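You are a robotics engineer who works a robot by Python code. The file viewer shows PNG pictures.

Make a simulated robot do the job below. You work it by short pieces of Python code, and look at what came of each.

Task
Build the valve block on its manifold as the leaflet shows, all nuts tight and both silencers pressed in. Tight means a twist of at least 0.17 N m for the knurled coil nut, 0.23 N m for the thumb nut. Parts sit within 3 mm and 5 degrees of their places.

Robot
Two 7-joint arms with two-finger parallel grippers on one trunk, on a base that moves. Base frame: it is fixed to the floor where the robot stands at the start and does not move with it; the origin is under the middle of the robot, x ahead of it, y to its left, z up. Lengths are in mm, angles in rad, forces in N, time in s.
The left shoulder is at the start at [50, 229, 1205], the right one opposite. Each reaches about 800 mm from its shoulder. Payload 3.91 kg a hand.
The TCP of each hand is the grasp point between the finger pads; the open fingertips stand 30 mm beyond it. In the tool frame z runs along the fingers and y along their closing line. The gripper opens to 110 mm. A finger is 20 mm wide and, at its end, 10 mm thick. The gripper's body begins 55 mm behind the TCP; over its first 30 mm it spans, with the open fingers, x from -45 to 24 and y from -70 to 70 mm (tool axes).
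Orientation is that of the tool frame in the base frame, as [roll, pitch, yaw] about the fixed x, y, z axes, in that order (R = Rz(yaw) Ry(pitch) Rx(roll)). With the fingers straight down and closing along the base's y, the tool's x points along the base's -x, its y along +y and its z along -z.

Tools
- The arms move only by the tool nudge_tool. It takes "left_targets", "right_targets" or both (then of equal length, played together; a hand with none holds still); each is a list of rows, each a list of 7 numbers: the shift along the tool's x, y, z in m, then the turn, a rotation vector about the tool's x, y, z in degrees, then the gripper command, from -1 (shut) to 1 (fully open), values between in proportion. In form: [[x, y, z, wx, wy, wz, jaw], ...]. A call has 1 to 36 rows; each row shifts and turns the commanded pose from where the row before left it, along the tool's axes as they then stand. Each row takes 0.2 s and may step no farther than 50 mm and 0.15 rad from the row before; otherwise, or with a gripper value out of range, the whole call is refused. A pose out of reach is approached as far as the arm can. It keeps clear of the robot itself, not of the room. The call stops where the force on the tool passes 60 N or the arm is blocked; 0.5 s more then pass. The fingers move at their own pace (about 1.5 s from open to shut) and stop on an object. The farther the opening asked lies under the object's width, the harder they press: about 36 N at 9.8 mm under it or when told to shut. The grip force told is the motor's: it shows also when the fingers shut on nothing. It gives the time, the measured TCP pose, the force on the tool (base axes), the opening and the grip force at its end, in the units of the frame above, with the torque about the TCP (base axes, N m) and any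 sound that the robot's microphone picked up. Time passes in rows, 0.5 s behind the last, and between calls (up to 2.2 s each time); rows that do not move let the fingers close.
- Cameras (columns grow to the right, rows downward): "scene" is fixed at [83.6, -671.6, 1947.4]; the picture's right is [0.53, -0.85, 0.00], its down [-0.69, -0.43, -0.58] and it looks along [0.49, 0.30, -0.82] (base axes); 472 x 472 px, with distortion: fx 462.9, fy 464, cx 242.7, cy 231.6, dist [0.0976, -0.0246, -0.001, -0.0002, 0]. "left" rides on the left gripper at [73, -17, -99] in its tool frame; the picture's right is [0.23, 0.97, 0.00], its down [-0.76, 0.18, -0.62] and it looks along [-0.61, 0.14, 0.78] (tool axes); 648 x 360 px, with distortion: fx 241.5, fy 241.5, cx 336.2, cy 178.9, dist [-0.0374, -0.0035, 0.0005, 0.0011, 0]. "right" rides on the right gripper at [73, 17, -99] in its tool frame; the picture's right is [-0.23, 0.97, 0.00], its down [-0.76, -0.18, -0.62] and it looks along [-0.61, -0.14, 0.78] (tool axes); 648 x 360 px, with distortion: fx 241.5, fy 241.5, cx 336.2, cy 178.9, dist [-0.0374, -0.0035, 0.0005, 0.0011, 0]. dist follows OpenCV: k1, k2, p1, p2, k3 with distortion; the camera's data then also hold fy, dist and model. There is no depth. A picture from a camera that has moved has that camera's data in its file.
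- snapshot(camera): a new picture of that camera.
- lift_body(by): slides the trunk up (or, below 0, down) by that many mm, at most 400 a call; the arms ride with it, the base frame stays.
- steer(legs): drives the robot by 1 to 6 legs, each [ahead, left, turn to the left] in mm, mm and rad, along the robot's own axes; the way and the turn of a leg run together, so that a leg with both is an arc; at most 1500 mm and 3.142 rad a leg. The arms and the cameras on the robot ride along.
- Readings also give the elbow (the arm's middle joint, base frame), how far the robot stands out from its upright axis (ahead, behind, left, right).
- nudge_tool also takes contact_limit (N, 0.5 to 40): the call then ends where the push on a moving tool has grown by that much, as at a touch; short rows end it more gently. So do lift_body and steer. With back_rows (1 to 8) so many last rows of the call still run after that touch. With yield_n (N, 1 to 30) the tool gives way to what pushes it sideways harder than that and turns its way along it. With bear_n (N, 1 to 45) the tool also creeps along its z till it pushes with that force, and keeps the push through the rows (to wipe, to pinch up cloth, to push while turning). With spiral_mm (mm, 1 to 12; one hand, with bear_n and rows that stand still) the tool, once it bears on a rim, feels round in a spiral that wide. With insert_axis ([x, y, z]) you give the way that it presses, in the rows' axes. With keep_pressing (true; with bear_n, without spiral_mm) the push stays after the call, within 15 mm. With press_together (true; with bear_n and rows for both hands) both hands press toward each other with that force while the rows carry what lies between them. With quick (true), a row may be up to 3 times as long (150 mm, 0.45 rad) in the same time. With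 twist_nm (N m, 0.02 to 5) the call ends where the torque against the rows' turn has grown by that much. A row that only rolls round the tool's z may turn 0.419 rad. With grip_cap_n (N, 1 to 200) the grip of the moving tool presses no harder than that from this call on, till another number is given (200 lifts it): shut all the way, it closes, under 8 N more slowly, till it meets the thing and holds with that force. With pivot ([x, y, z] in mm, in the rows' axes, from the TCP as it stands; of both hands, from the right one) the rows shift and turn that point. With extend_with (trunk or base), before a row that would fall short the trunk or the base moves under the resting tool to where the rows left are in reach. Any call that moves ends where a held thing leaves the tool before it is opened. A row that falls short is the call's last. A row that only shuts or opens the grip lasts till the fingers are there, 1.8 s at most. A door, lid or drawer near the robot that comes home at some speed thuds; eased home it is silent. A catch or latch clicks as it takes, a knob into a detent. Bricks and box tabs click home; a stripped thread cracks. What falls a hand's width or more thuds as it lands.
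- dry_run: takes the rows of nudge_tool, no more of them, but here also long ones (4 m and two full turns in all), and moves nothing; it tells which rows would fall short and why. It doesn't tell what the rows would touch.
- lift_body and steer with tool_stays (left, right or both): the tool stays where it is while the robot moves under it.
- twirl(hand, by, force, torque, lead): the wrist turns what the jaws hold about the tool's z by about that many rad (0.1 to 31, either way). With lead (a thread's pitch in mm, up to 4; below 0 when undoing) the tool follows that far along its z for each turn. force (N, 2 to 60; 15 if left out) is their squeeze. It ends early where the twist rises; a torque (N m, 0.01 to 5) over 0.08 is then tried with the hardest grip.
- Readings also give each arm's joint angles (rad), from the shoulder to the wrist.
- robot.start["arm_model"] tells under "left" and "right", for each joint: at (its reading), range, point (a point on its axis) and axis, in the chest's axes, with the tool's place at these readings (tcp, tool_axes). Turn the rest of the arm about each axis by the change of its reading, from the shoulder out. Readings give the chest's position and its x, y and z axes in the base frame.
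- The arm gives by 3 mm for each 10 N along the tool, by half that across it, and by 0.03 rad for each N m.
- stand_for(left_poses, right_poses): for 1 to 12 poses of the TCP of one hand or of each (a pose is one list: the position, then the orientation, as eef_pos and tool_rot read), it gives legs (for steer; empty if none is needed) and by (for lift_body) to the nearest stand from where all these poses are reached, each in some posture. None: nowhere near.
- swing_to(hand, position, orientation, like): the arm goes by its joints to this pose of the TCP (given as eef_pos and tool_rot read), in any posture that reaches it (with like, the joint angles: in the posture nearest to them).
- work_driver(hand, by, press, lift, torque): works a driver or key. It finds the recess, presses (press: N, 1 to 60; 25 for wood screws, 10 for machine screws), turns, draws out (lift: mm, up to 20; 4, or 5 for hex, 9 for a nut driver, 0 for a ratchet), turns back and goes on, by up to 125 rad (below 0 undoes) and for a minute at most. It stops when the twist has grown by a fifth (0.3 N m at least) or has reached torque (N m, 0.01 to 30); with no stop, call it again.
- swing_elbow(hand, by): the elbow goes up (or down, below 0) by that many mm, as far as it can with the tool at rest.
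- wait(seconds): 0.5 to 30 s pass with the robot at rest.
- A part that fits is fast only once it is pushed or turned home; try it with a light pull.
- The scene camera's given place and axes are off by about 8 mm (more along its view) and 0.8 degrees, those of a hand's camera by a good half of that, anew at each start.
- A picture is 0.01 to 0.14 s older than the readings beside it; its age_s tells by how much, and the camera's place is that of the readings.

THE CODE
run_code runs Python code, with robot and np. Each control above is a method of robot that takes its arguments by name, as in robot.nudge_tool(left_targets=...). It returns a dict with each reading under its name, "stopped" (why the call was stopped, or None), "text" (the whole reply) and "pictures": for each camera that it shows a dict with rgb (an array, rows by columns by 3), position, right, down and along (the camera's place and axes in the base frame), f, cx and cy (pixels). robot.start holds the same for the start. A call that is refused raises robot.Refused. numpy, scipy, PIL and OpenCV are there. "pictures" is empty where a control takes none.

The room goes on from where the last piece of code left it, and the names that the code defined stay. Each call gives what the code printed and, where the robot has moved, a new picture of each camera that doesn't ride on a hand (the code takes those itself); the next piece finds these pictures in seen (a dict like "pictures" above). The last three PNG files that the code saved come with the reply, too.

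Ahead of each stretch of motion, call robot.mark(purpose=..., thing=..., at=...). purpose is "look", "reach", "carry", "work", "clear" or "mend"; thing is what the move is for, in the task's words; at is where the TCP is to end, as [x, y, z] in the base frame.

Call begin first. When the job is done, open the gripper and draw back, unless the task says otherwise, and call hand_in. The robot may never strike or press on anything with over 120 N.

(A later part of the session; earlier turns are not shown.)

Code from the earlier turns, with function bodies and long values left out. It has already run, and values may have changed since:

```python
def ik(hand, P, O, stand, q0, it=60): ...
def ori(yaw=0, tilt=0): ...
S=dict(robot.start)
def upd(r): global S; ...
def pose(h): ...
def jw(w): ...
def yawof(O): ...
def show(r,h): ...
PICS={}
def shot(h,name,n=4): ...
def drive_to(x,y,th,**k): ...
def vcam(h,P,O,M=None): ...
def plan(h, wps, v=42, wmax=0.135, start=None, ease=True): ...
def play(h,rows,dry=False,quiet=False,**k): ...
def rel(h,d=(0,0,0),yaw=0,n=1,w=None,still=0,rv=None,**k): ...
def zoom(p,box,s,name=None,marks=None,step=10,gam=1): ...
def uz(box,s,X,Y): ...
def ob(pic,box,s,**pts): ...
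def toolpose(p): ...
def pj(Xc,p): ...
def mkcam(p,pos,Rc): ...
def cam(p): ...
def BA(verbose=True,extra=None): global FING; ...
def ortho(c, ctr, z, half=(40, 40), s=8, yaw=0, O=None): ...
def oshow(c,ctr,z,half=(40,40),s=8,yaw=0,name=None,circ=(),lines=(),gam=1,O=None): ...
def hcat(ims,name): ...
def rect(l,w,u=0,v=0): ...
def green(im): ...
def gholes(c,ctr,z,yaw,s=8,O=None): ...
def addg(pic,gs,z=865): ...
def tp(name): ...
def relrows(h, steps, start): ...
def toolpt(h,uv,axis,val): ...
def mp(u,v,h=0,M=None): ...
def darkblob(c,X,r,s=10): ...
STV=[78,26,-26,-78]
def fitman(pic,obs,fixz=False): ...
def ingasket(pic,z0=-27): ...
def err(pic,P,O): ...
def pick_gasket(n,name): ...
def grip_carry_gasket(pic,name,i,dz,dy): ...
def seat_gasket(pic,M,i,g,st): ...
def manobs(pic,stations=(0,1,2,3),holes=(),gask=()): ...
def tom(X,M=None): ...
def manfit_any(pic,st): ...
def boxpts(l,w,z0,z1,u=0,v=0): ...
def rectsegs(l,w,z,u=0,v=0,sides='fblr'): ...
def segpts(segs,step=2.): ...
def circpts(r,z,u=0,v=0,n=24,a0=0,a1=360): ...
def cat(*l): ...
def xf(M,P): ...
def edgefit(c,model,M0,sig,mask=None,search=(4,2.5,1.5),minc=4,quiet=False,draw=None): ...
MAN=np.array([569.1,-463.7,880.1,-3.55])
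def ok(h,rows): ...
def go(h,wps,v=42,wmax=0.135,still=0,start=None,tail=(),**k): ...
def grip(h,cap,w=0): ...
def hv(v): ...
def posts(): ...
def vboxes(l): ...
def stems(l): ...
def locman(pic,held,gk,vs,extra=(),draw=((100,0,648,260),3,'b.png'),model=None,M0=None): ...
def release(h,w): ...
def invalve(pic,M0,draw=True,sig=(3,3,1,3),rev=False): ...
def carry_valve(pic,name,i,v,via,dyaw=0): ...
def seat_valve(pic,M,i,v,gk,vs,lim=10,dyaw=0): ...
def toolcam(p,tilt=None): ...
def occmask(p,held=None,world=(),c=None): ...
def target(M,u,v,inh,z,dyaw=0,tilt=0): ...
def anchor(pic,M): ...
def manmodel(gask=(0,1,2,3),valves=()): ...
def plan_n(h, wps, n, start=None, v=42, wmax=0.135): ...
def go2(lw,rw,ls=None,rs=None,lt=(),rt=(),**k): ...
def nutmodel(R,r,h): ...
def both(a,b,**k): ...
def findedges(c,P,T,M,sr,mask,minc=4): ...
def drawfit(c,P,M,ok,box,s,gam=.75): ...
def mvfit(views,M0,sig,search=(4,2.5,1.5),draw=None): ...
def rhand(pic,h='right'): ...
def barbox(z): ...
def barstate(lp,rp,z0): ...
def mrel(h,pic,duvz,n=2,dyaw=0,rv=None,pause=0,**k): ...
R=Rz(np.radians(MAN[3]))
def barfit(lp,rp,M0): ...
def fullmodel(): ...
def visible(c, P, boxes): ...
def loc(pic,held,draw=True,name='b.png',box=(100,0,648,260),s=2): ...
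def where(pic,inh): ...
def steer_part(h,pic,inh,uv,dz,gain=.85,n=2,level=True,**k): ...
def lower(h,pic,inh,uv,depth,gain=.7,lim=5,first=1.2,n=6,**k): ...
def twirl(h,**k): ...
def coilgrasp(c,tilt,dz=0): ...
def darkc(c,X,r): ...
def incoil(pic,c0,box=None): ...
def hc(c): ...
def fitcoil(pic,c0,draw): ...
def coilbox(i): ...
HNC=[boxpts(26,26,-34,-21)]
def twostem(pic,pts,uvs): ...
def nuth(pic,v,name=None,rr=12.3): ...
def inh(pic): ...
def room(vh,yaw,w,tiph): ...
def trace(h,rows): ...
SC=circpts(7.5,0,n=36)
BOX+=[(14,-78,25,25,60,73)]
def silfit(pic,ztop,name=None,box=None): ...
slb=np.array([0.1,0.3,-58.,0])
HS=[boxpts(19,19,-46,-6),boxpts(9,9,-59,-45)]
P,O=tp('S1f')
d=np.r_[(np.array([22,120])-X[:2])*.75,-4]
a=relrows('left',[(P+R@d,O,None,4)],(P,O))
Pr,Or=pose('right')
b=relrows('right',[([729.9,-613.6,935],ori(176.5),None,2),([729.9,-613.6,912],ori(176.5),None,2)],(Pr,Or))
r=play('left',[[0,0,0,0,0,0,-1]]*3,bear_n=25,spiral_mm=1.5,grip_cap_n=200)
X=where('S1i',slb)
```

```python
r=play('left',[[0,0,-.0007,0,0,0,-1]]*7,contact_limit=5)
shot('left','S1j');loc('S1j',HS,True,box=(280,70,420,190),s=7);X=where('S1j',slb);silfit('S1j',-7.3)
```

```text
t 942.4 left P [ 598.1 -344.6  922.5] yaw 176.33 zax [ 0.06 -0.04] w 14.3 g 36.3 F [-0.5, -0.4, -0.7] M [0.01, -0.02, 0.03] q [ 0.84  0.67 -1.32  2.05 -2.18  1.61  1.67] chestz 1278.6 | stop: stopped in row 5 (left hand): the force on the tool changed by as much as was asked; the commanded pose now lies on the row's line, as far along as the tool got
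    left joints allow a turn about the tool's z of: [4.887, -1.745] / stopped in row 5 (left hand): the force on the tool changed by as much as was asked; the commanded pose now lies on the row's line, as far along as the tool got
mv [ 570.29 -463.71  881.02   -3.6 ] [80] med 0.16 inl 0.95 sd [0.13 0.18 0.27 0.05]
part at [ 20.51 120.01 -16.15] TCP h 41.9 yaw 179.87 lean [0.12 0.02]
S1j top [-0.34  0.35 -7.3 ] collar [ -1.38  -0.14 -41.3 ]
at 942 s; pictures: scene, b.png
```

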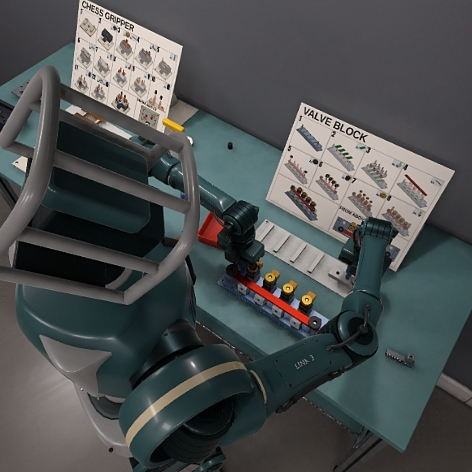

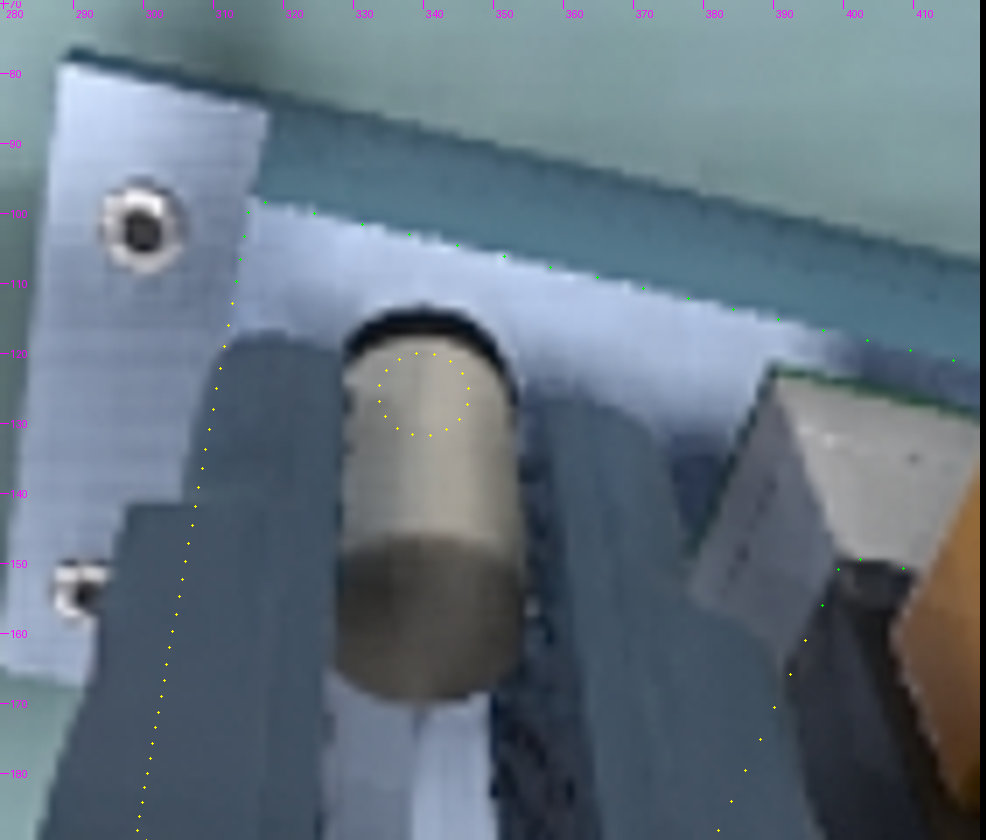

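```python
robot.mark(purpose='clear',thing='silencer',at=[680.,-240.,1020.])
both([[0]*6+[jw(21)]],[[0]*6+[-1]],grip_cap_n=22)
shot('right','S2c',8);shot('left','S1k')
loc('S1k',HS,False);c=cam('S1k');X=mp(22,120,36)
t=edgefit(c,SC,[X[0],X[1],X[2],0],[.02,.02,5,.01],occmask(PICS['S1k']),search=(3,2,1.5));print('top h',tom(t[:3]))
t2=edgefit(c,SC,[X[0],X[1],X[2],0],[3,3,5,.01],occmask(PICS['S1k']),search=(3,2,1.5),draw=((300,90,380,190),8,'b.png'));print('free',tom(t2[:3]))
for z in (-7.1,-5.5): silfit('S2c',z,'a.png',(300,110,360,190))
```

```text
t 943.5 left P [ 599.3 -346.4  924.4] yaw 176.33 zax [ 0.06 -0.04] w 21.2 g 0.0 F [0.1, 0.1, -0.7] M [0.04, 0.01, 0.0] q [ 0.84  0.67 -1.32  2.04 -2.17  1.61  1.66] chestz 1278.6 | stop: None
    left joints allow a turn about the tool's z of: [4.887, -1.745] / right joints allow a turn about the tool's z of: [2.793, -3.316]
t 943.5 right P [ 731.4 -612.2  910.9] yaw 176.33 zax [0.12 0.03] w 15.2 g 21.4 F [0.1, 0.5, 0.0] M [0.02, -0.01, 0.0] q [ 1.18  0.07 -1.4   0.76 -1.94  1.38  0.3 ] chestz 1278.6 | stop: None
    left joints allow a turn about the tool's z of: [4.887, -1.745] / right joints allow a turn about the tool's z of: [2.793, -3.316]
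mv [ 569.97 -464.3   882.49   -3.6 ] [73] med 0.14 inl 0.93 sd [0.16 0.26 0.33 0.05]
fit [ 598.49 -345.29  916.55   -0.  ] n 23 med px 0.30 inl 0.78 sd [0.02 0.02 0.18 0.01]
top h [ 22.   120.01  36.45]
fit [ 599.73 -344.57  918.26   -0.  ] n 24 med px 0.22 inl 0.96 sd [0.8  0.2  1.17 0.01]
free [ 23.2  120.8   38.16]
S2c top [ 1.77 -0.43 -7.1 ] collar [  0.22  -0.32 -41.1 ]
S2c top [ 0.7  -0.13 -5.5 ] collar [ -0.52  -0.08 -39.5 ]
at 944 s; pictures: scene, b.png, a.png
```

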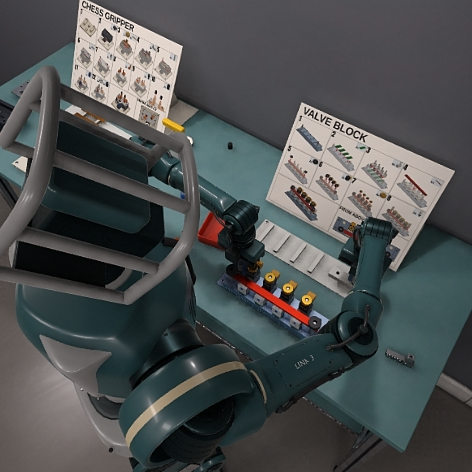

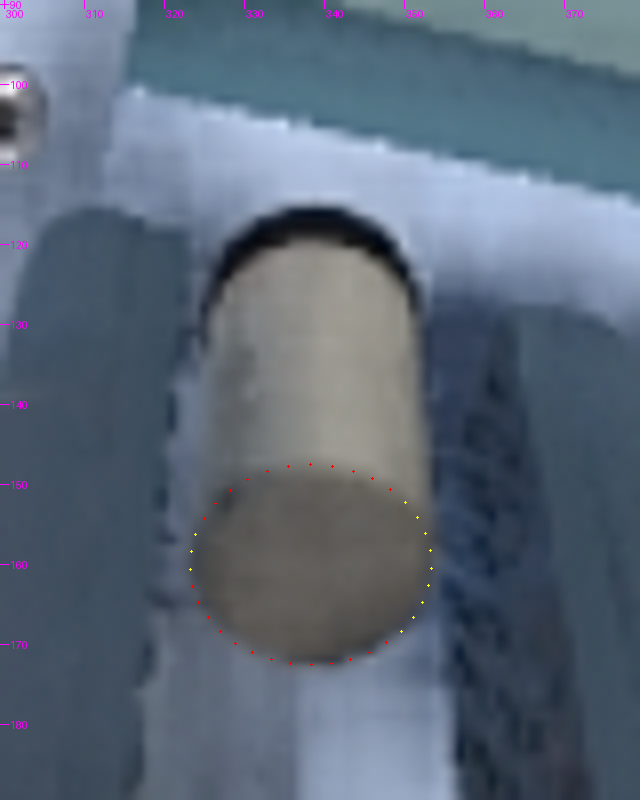

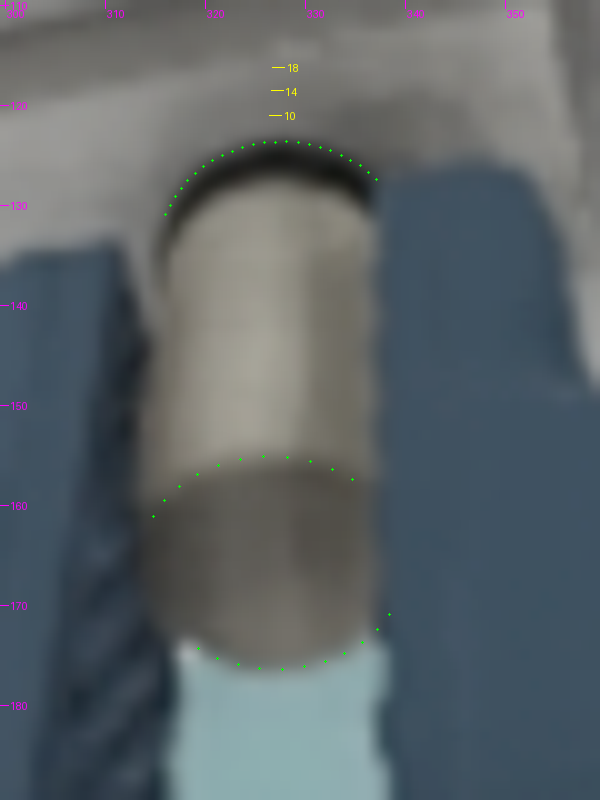

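```python
BOX+=[(22,120,17,17,0,37)]
srb=np.array([0.5,-0.1,-55.6,0]);HSR=[boxpts(19,19,-43,-4),boxpts(9,9,-56,-42)]
Pl,Ol=pose('left');Pr,Or=pose('right')
Pt,Ot=target(MAN,22,-120,srb,MAN[2]+8-srb[2],dyaw=180);print(Pt)
robot.mark(purpose='carry',thing='silencer',at=[float(x) for x in Pt])
up=[[0,0,-.005,0,0,0],[0,0,-.010,0,0,0],[0,0,-.015,0,0,0]]
ls=(Pl+Ol@[0,0,-30],Ol);rs=(Pr+Or@[0,0,-30],Or)
lw=[(ls[0]+[0,0,30],Ol,None),([625,-290,1030],ori(170),45),([640,-200,1060],ori(160),60)]
rw=[(rs[0]+[0,0,25],Or,None),([660,-598,985],Ot,None),(Pt+[0,0,36],Ot,None),(Pt+[0,0,20],Ot,None)]
n=max(len(plan('left',lw,start=ls)),len(plan('right',rw,start=rs)))
a=[u+[jw(21)] for u in up]+plan_n('left',lw,n,ls);b=[u+[-1] for u in up]+plan_n('right',rw,n,rs)+[[0,0,.010,0,0,0,-1]]*2;a+=[[0]*6+[a[-1][6]]]*2
t=robot.dry_run(left_targets=a,right_targets=b)['text'];print(n,t)
A,B=trace('left',a),trace('right',b);print(np.c_[A,(np.array(a)[:,6]+1)*55,B].round(0))
```

```text
[ 584.12 -584.96  943.7 ]
7 every row is in reach
[[ 599. -346.  929.   21.  731. -612.  916.]
 [ 599. -346.  939.   21.  731. -612.  926.]
 [ 599. -346.  954.   21.  731. -612.  941.]
 [ 599. -346.  972.   21.  731. -612.  958.]
 [ 605. -336. 1003.   45.  711. -608.  978.]
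 [ 618. -309. 1020.   45.  679. -602.  984.]
 [ 628. -279. 1035.   60.  646. -596.  985.]
 [ 635. -247. 1048.   60.  614. -590.  984.]
 [ 639. -214. 1058.   60.  584. -585.  977.]
 [ 640. -200. 1060.   60.  584. -585.  964.]
 [ 640. -200. 1060.   60.  584. -585.  954.]
 [ 640. -200. 1060.   60.  584. -585.  944.]]
at 944 s; pictures: scene
```

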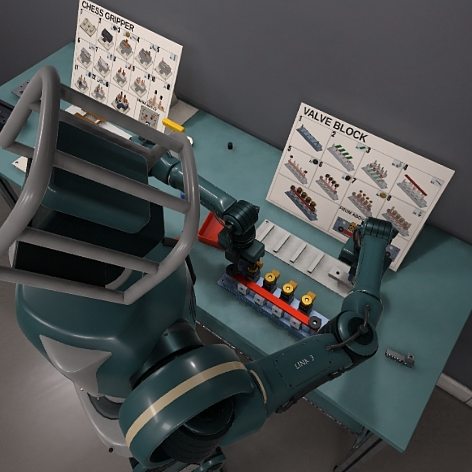

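```python
for i in range(6): a[i][6]=jw(21)
both(a,b)
shot('right','S2d',8);loc('S2d',HSR,True,box=(40,0,420,240),s=3);X=where('S2d',srb);silfit('S2d',-5.1,'a.png',(300,100,360,190))
```

```text
t 946.3 left P [ 641.4 -201.4 1060.1] yaw 159.89 zax [0.07 0.01] w 59.5 g 0.1 F [0.0, -0.2, 0.1] M [-0.05, -0.04, 0.0] q [ 0.96  1.25 -1.01  2.34 -1.72  1.67  1.13] chestz 1278.6 | stop: None
    left joints allow a turn about the tool's z of: [4.014, -1.745] / right joints allow a turn about the tool's z of: [2.618, -3.84]
t 946.3 right P [ 584.1 -585.4  943.2] yaw 176.39 zax [0.12 0.03] w 15.2 g 21.3 F [0.2, 0.5, 0.9] M [0.02, 0.0, -0.03] q [ 1.1   0.53 -1.43  1.71 -1.99  1.52  0.78] chestz 1278.6 | stop: None
    left joints allow a turn about the tool's z of: [4.014, -1.745] / right joints allow a turn about the tool's z of: [2.618, -3.84]
mv [ 570.14 -462.32  879.55   -3.52] [112] med 0.19 inl 0.90 sd [0.13 0.17 0.29 0.04]
part at [  20.88 -121.72    8.06] TCP h 63.7 yaw 179.91 lean [ 0.05 -0.03]
S2d top [ 0.4  -0.27 -5.1 ] collar [ -0.53   0.07 -39.1 ]
at 946 s; pictures: scene, b.png, a.png
```

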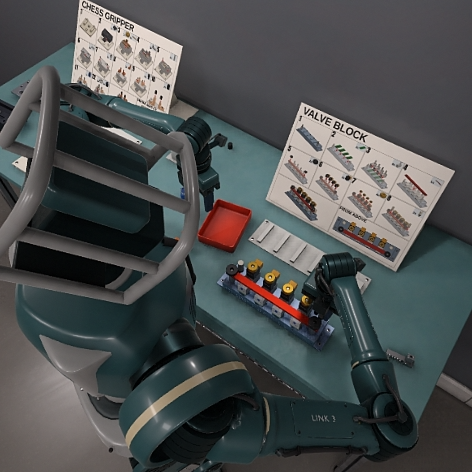

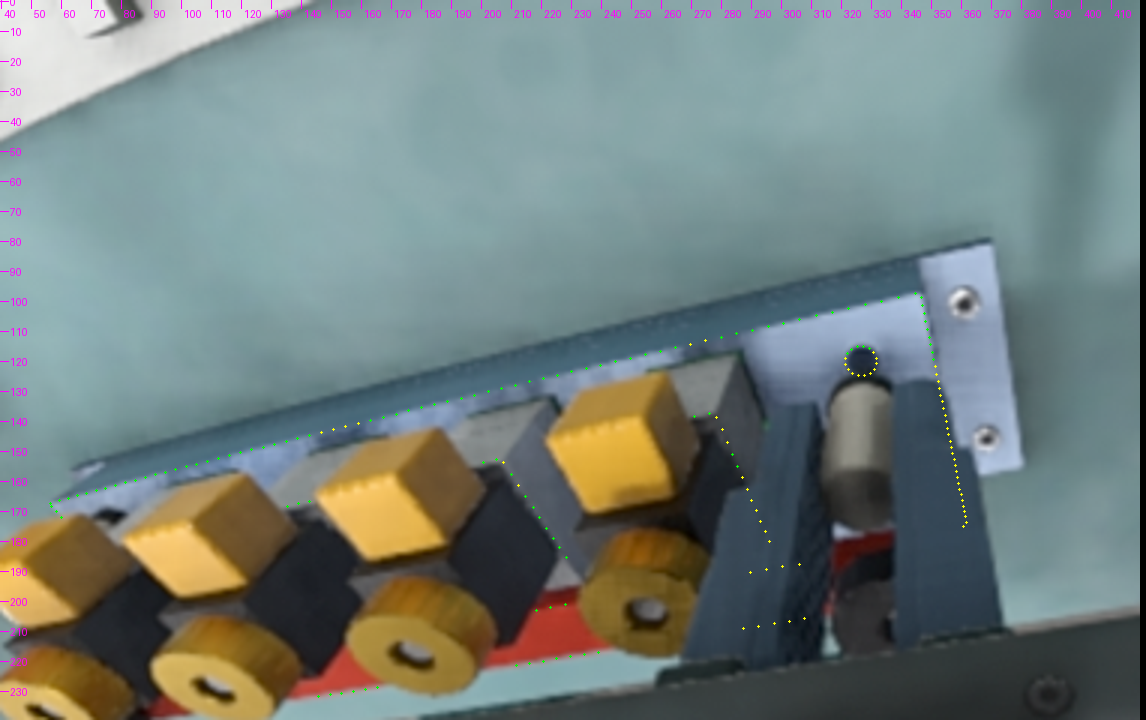

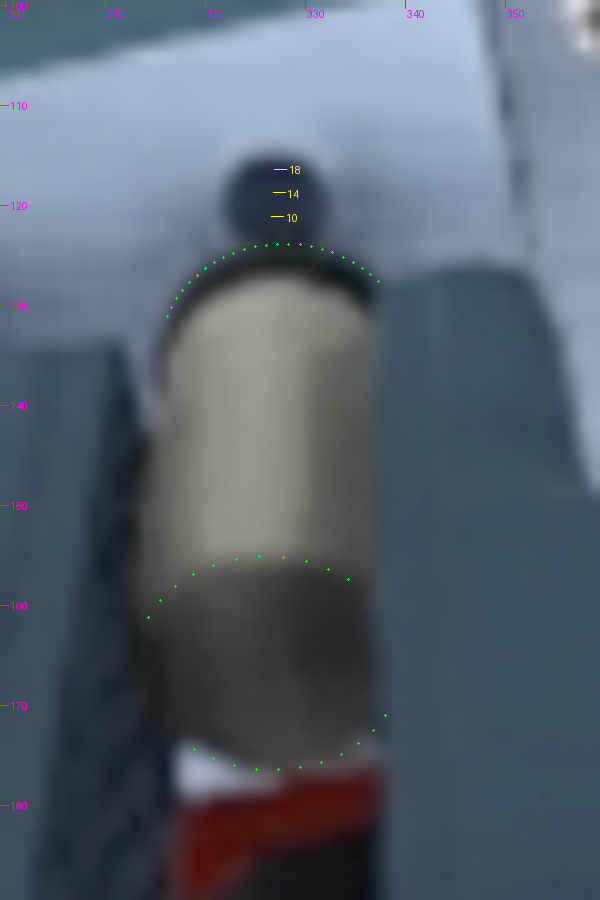

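```python
steer_part('right','S2d',srb,(22,-120),-3.5,gain=.7,n=3)
shot('right','S2e',8);loc('S2e',HSR,True,box=(260,80,400,200),s=7);X=where('S2e',srb)
```

```text
part at [  20.88 -121.72    8.06] TCP h 63.7 yaw 179.91 lean [ 0.05 -0.03]
t 947.2 right P [ 583.3 -585.9  939.2] yaw 176.33 zax [0.   0.03] w 15.2 g 20.7 F [0.6, -0.7, 0.4] M [-0.01, -0.02, -0.04] q [ 1.09  0.52 -1.44  1.71 -1.99  1.52  0.78] chestz 1278.6 | stop: None
    right joints allow a turn about the tool's z of: [2.618, -3.84]
mv [ 569.17 -463.19  878.4    -3.58] [102] med 0.14 inl 0.90 sd [0.13 0.16 0.26 0.05]
part at [  21.31 -120.73    4.56] TCP h 60.2 yaw 179.88 lean [-0.04 -0.05]
at 947 s; pictures: scene, b.png
```

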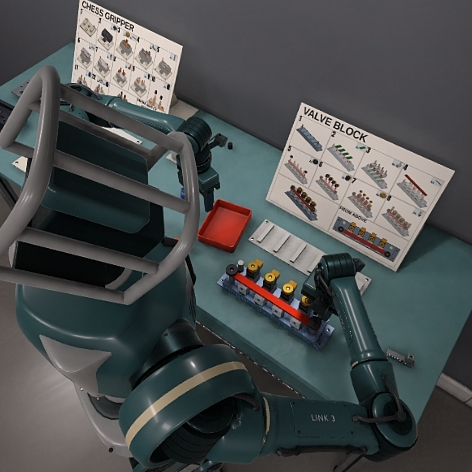

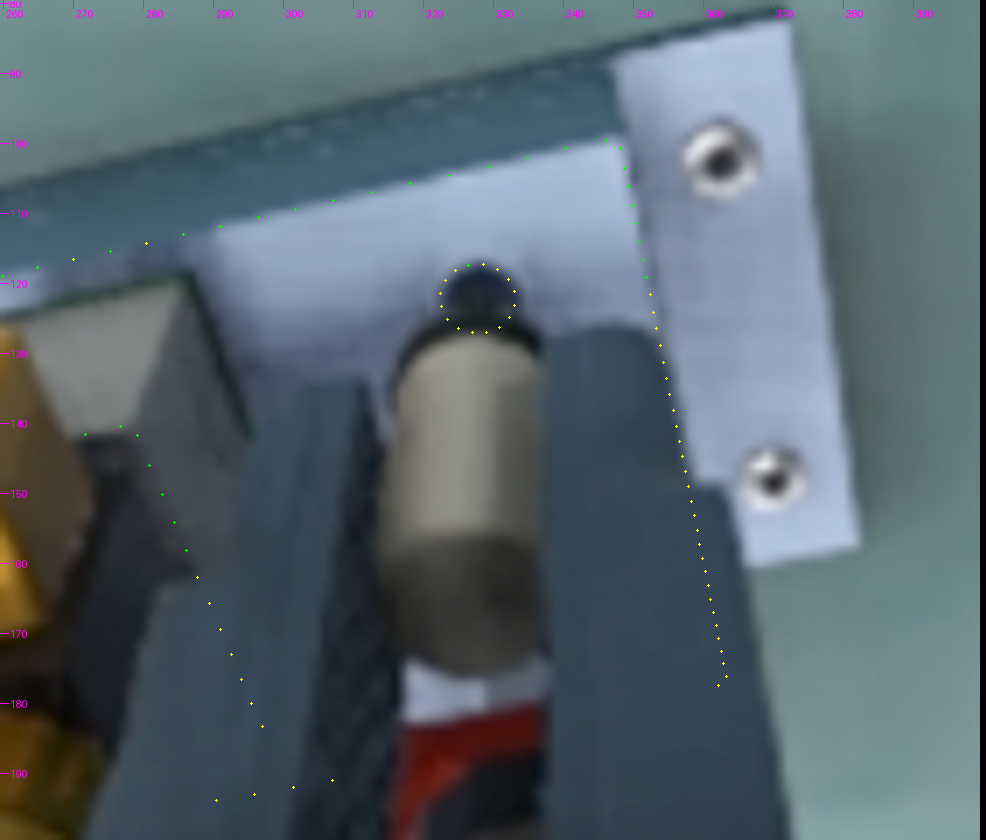

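```python
r=lower('right','S2e',srb,(22,-120),X[2]+14,gain=.6,lim=6,n=10)
shot('right','S2f');loc('S2f',HSR,True,box=(260,80,400,200),s=7);X=where('S2f',srb)
```

```text
part at [  21.31 -120.73    4.56] TCP h 60.2 yaw 179.88 lean [-0.04 -0.05]
t 949.8 right P [ 584.3 -584.7  920.8] yaw 176.33 zax [0.12 0.03] w 15.2 g 21.5 F [0.5, 0.2, 2.0] M [-0.02, 0.02, 0.02] q [ 1.07  0.51 -1.45  1.67 -2.02  1.49  0.77] chestz 1278.6 | stop: None
    right joints allow a turn about the tool's z of: [2.793, -3.84]
mv [ 569.82 -462.35  878.98   -3.57] [86] med 0.16 inl 0.92 sd [0.17 0.36 0.4  0.04]
part at [  21.38 -120.64  -13.65] TCP h 42.0 yaw 179.87 lean [ 0.1  -0.02]
at 950 s; pictures: scene, b.png
```

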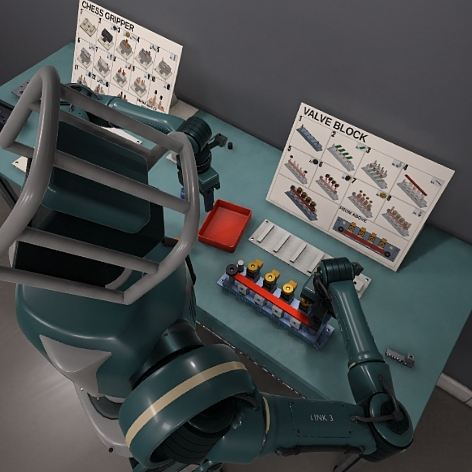

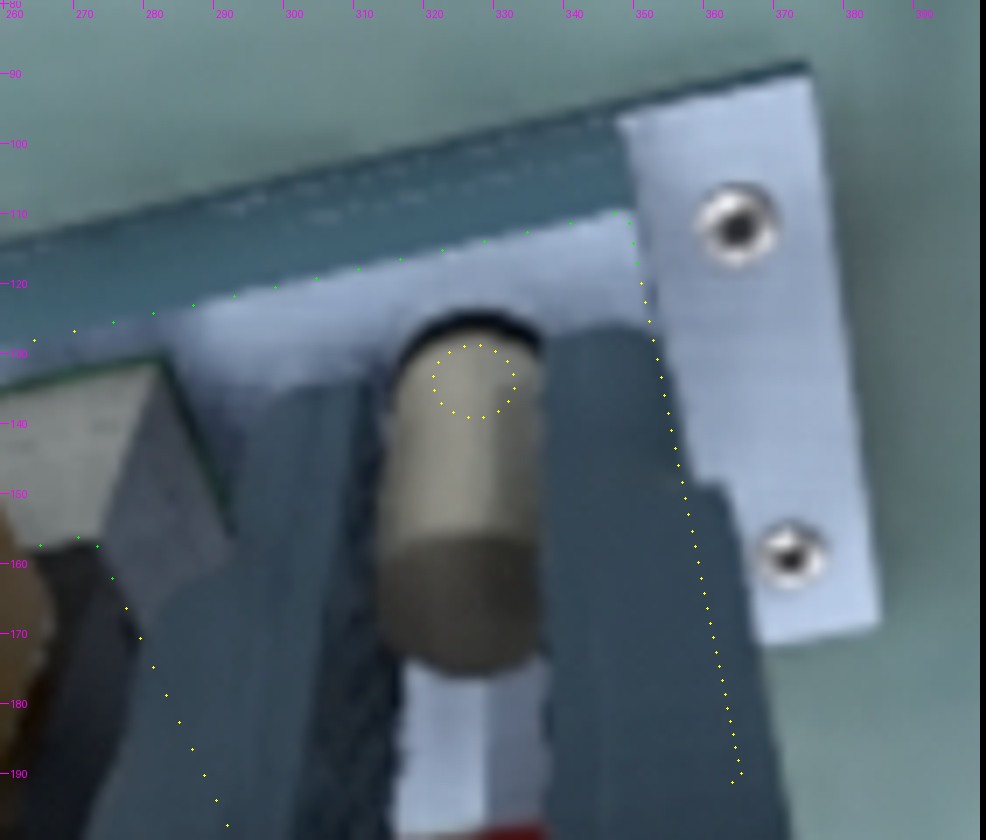

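```python
robot.mark(purpose='work',thing='silencer',at=[584.3,-584.7,919.5])
r=play('right',[[0,0,0,0,0,0,-1]]*6,bear_n=25,grip_cap_n=200)
print([l for l in r['text'].split('\n') if 'heard' in l])
shot('right','S2g');loc('S2g',HSR,True,box=(260,80,400,200),s=7);X=where('S2g',srb);silfit('S2g',-5.1)
```

```text
t 951.1 right P [ 583.4 -584.5  922.1] yaw 176.33 zax [ 0.11 -0.1 ] w 14.8 g 35.9 F [-5.8, -2.5, 23.6] M [-0.07, 0.25, 0.01] q [ 1.07  0.51 -1.45  1.67 -2.02  1.48  0.77] chestz 1278.9 | stop: None
    right joints allow a turn about the tool's z of: [2.793, -3.84] / heard: snap
['heard: snap']
mv [ 569.43 -463.26  880.6    -3.56] [90] med 0.17 inl 0.88 sd [0.17 0.25 0.38 0.04]
part at [  20.87 -120.2   -15.21] TCP h 40.4 yaw 179.85 lean [ 0.07 -0.1 ]
S2g top [ 0.48 -0.22 -5.1 ] collar [ -0.69   0.12 -39.1 ]
at 951 s; pictures: scene, b.png
```

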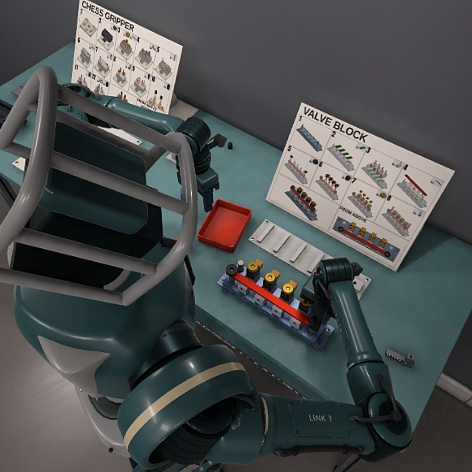

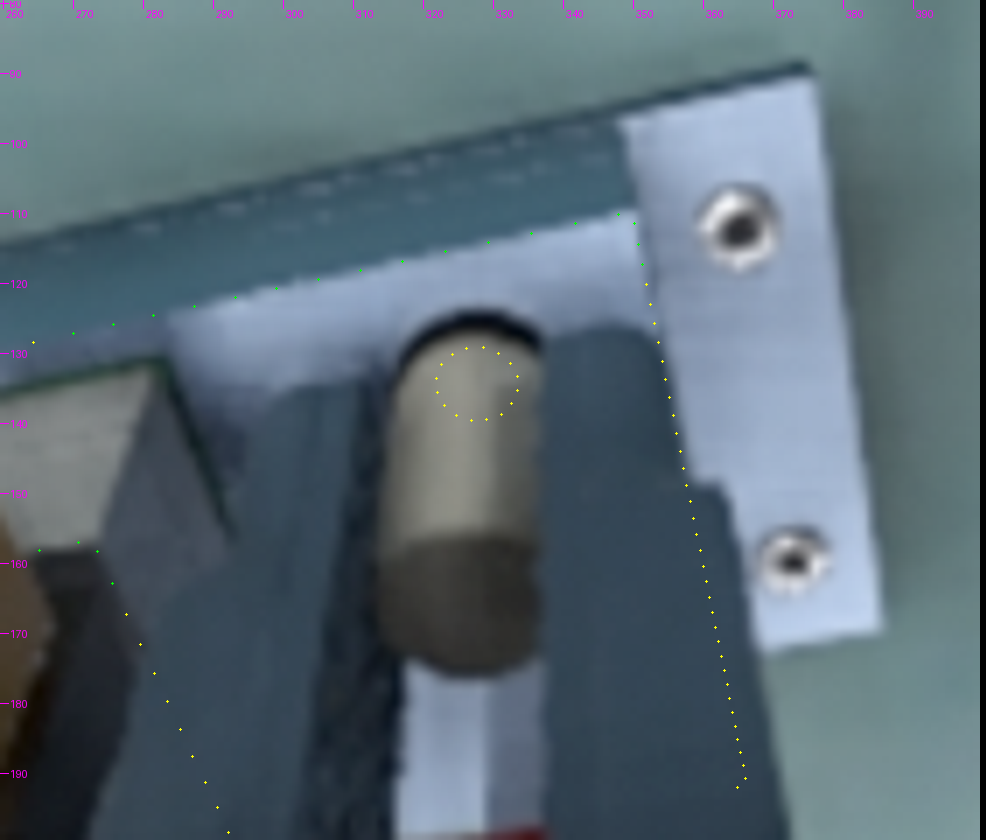

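```python
r=upd(robot.wait(seconds=0.5));show(r,'right');F0=S['right_ft_force'][2]
if F0>4: r=play('right',[[0,0,-float(F0*.3/1000/3),0,0,0,-1]]*3)
r=play('right',[[0,0,-.0007,0,0,0,-1]]*9,contact_limit=5+max(0,min(4,S['right_ft_force'][2])))
shot('right','S2h');loc('S2h',HSR,True,box=(260,80,400,200),s=7);X=where('S2h',srb);silfit('S2h',-5.1)
```

```text
t 951.6 right P [ 583.4 -584.5  922.1] yaw 176.33 zax [ 0.11 -0.1 ] w 14.8 g 35.9 F [-3.8, -2.3, 23.9] M [-0.02, 0.21, 0.03] q [ 1.07  0.51 -1.45  1.67 -2.02  1.48  0.77] chestz 1278.9 | stop: None
t 952.6 right P [ 583.4 -584.5  922.1] yaw 176.33 zax [ 0.11 -0.1 ] w 14.8 g 36.1 F [-1.7, -1.5, 8.2] M [-0.02, 0.05, -0.01] q [ 1.07  0.51 -1.45  1.67 -2.02  1.48  0.77] chestz 1277.6 | stop: None
    right joints allow a turn about the tool's z of: [2.793, -3.84]
t 954.6 right P [ 583.4 -584.6  922.1] yaw 176.33 zax [0.12 0.03] w 14.8 g 36.5 F [0.6, 1.9, -5.0] M [0.01, -0.05, 0.0] q [ 1.07  0.51 -1.45  1.68 -2.02  1.48  0.77] chestz 1277.5 | stop: None
    right joints allow a turn about the tool's z of: [2.793, -3.84]
mv [ 570.41 -462.9   880.73   -3.56] [87] med 0.15 inl 0.87 sd [0.17 0.24 0.4  0.04]
part at [  20.87 -120.13  -15.39] TCP h 40.2 yaw 179.93 lean [ 0.09 -0.  ]
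S2h top [ 0.51 -0.16 -5.1 ] collar [ -0.68   0.1  -39.1 ]
at 955 s; pictures: scene, b.png
```

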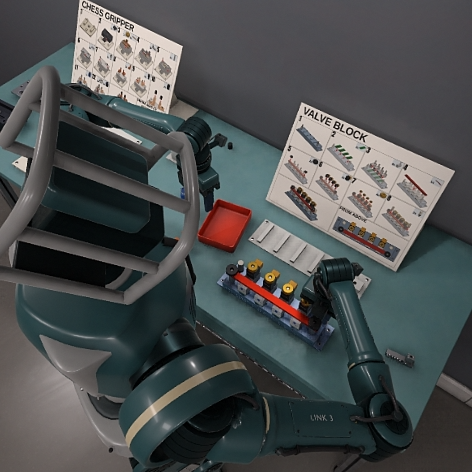

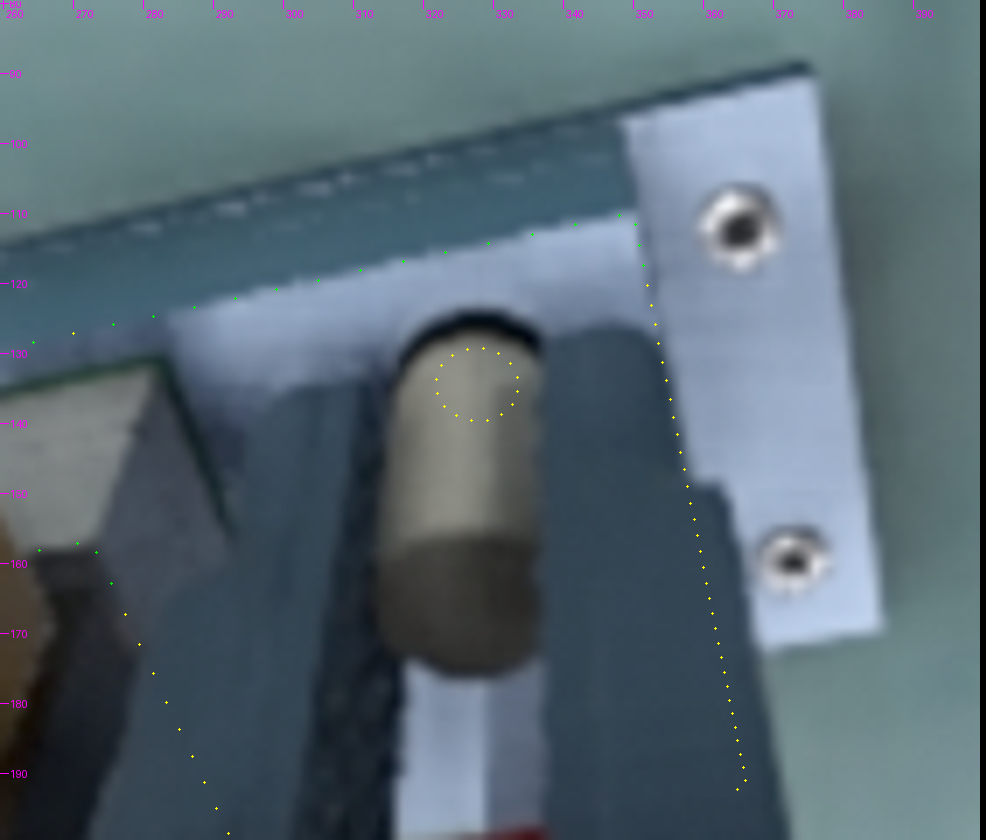

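```python
robot.mark(purpose='clear',thing='silencer',at=[600.,-590.,1080.])
release('right',21)
Pr,Or=pose('right')
go('right',[(Pr+[0,0,40],Or,21),(Pr+[3,0,85],Or,21),([600,-590,1080],Or,60)])
BOX+=[(22,-120,17,17,0,37)]
shot('right','F1',8);shot('left','F2',8);shot('scene','F3',8)
loc('F1',[],False)
zoom(PICS['F1'],(110,20,390,170),4,gam=.8).save('a.png')
zoom(PICS['F3'],(205,235,345,360),7,gam=.8).save('b.png')
zoom(PICS['F2'],(0,0,648,360),2,gam=.8).save('c.png')
```

```text
t 957.0 right P [ 601.6 -588.7 1081.4] yaw 176.39 zax [0.12 0.03] w 59.7 g 0.2 F [-0.3, 0.2, -0.1] M [0.02, 0.03, 0.0] q [ 1.32  0.5  -1.28  1.74 -1.76  1.77  0.81] chestz 1277.6 | stop: None
    right joints allow a turn about the tool's z of: [2.269, -3.84]
mv [ 570.28 -461.71  880.54   -3.66] [199] med 0.26 inl 0.90 sd [0.19 0.18 0.5  0.07]
at 957 s; pictures: scene, a.png, b.png, c.png
```

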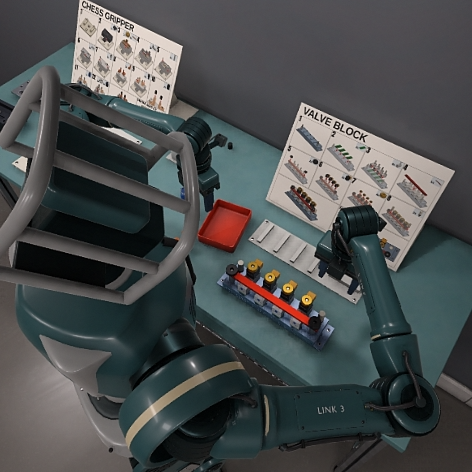

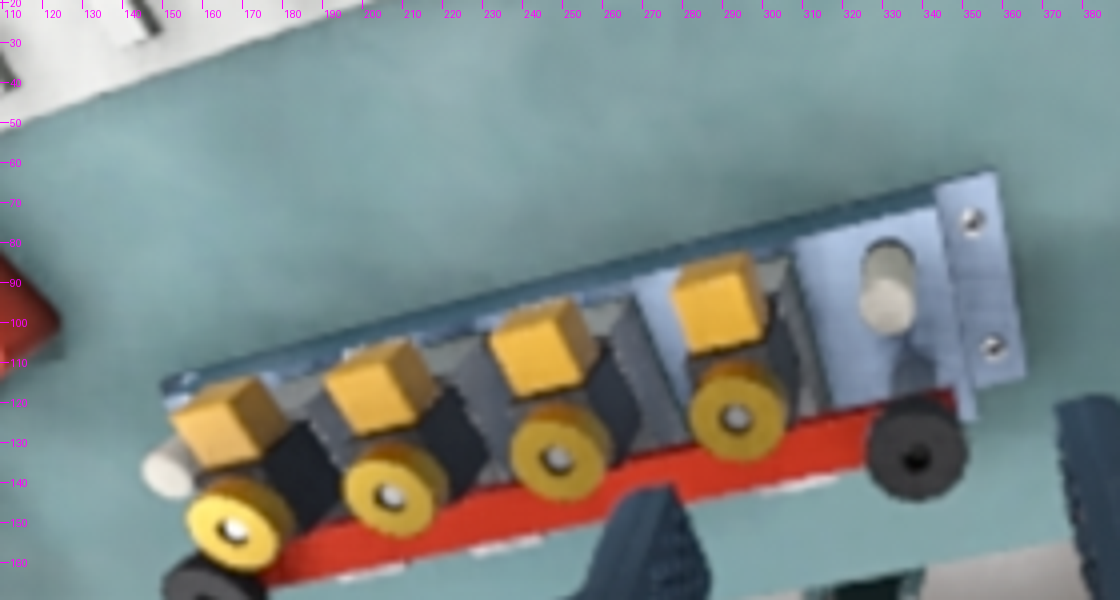

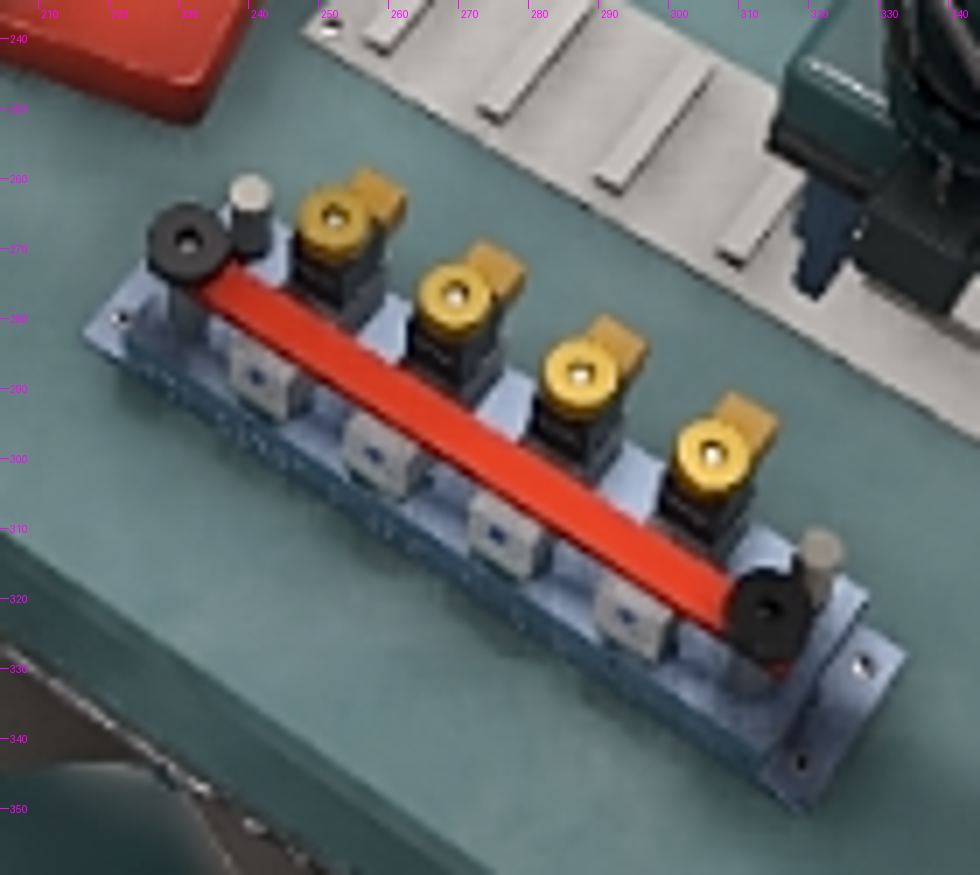

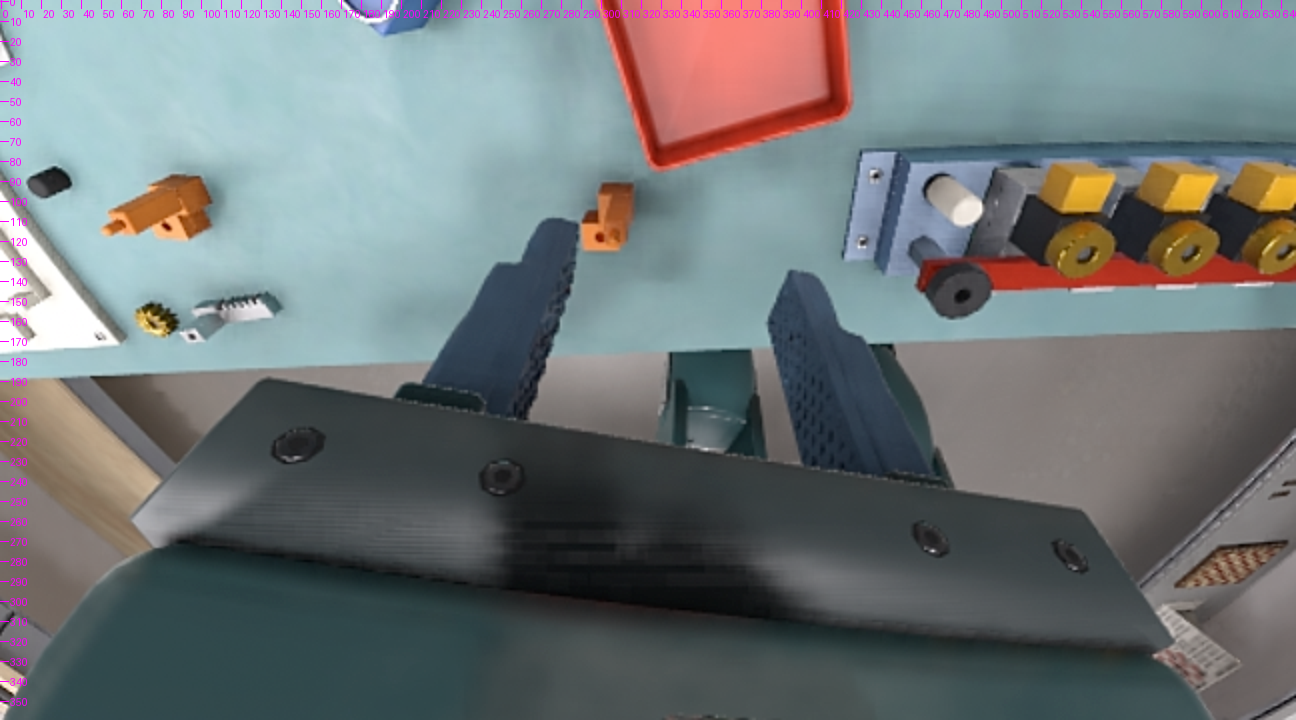

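```python
c=cam('F1')
ims=[]
for v in STV:
    pm=segpts([((14,-9.5,0),(31,-9.5,0)),((31,-9.5,0),(31,9.5,0)),((31,9.5,0),(14,9.5,0))],1) if False else None
im=oshow(c,mp(20,0)[:2],MAN[2]+58.5,half=(45,150),s=4,yaw=MAN[3],lines=[[(8,v-9.5),(25,v-9.5),(25,v+9.5),(8,v+9.5)] for v in STV],gam=.8);im.save('a.png')
for pic,v in (('F1',-120),('F2',120)):
    cc=cam(pic) if pic=='F1' else (loc('F2',[],False),cam('F2'))[1]
    X=mp(22,v,36.5);t=edgefit(cc,SC,[X[0],X[1],X[2],0],[.02,.02,5,.01],None,search=(2,1.5),quiet=True);print(pic,v,'silencer top',tom(t[:3]))
for v in STV: nuth('F1',v)
s0=robot.start['pictures']['scene'];hcat([zoom(s0,(0,0,472,472),1),zoom(PICS['F3'],(0,0,472,472),1)],'b.png')
for k in ('N4i','N4h','N2h','N1h'):
    pass
p=PICS['S1a'];print([k for k in PICS if k.startswith('C')][:3])
```

```text
F1 -120 silencer top [  22.   -120.01   36.3 ]
mv [ 569.49 -465.13  877.87   -3.61] [155] med 0.21 inl 0.93 sd [0.29 0.28 0.56 0.08]
F2 120 silencer top [ 22.   120.    37.78]
F1 78 top h 72.4
F1 26 top h 72.5
F1 -26 top h 73.2
F1 -78 top h 72.6
['C2a', 'C3a', 'C2b']
at 957 s; pictures: a.png, b.png
```

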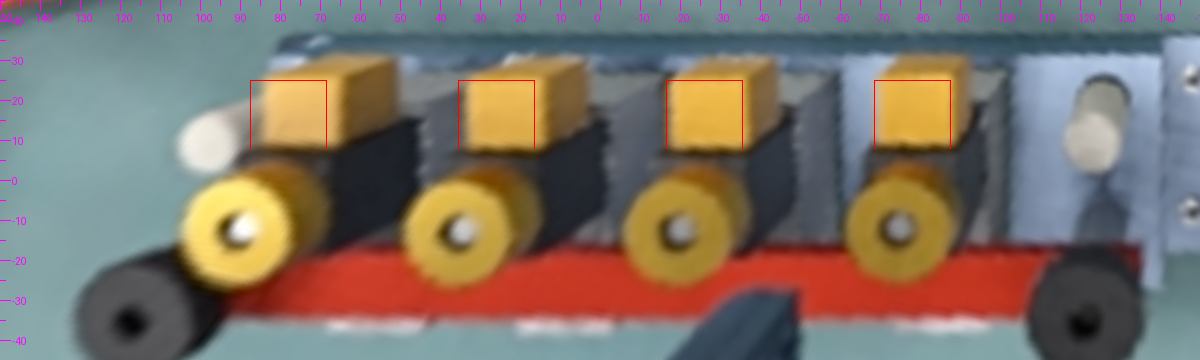

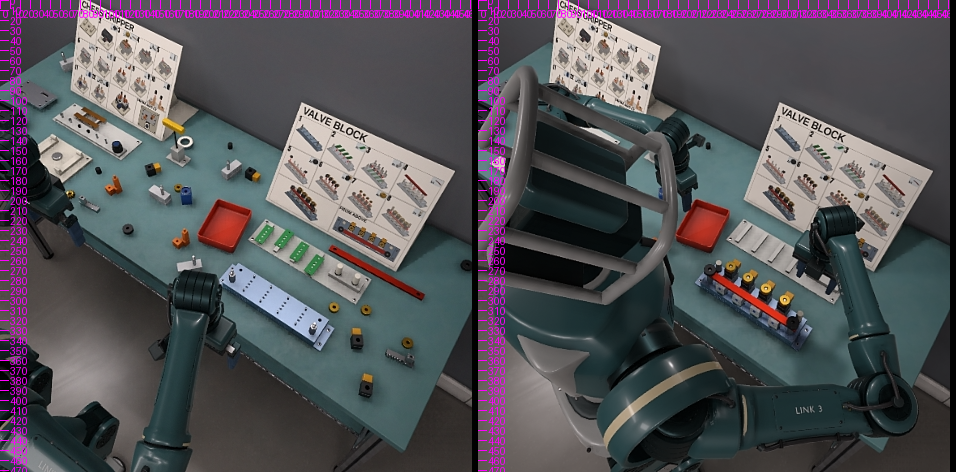

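```python
ims=[]
for pic,v in (('N2d',78),('N3d',26),('N4d',-26),('F1',-78)):
    if pic!='F1': loc(pic,HNC,False)
    c=cam(pic)
    ims.append(oshow(c,mp(22,v)[:2],MAN[2]+60,half=(30,20),s=8,yaw=MAN[3],lines=[[(-19.6,-11.5),(6,-11.5),(6,11.5),(-19.6,11.5),(-19.6,-11.5)],[(6,-9.5),(23,-9.5),(23,9.5),(6,9.5)]],gam=.7))
hcat(ims,'a.png')
ims=[]
for pic,v in (('F2',78),('F2',26),('N3i',-26),('S2d',-78)):
    c=cam(pic)
    ims.append(oshow(c,mp(22,v)[:2],MAN[2]+57,half=(30,20),s=8,yaw=MAN[3],lines=[[(6,-9.5),(23,-9.5),(23,9.5),(6,9.5)]],gam=.7))
hcat(ims,'b.png')
```

```text
mv [ 569.89 -465.15  876.51   -3.79] [94] med 0.24 inl 0.83 sd [0.16 0.16 0.48 0.1 ]
mv [ 569.82 -463.88  878.07   -3.78] [82] med 0.25 inl 0.87 sd [0.16 0.19 0.5  0.13]
mv [ 570.17 -465.49  878.5    -4.03] [88] med 0.41 inl 0.74 sd [0.22 0.14 0.51 0.21]
at 957 s; pictures: a.png, b.png
```

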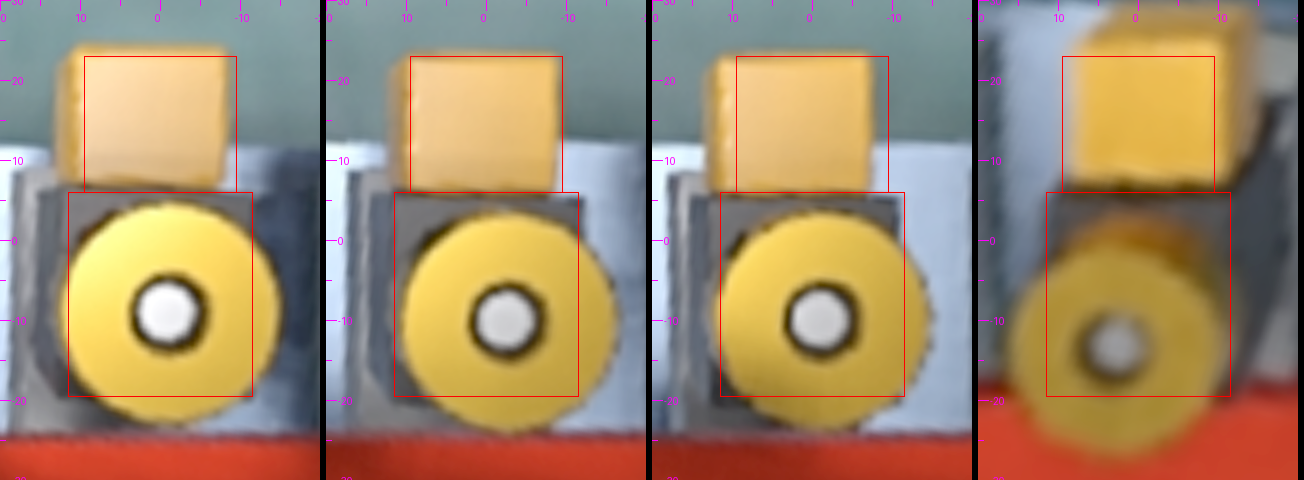

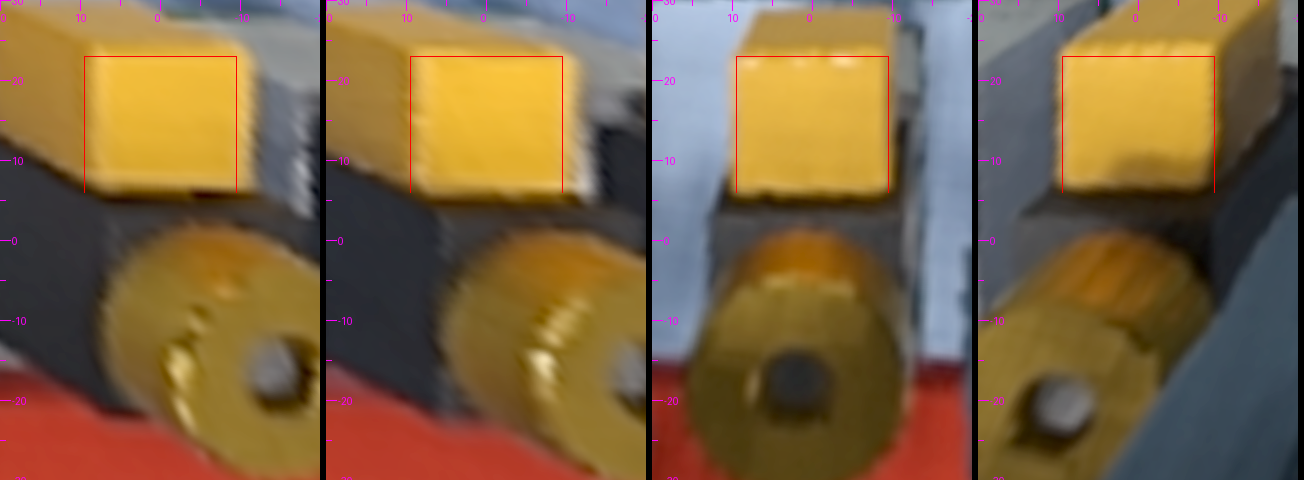

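Request:
hand_in()

```text
Handed in.
```

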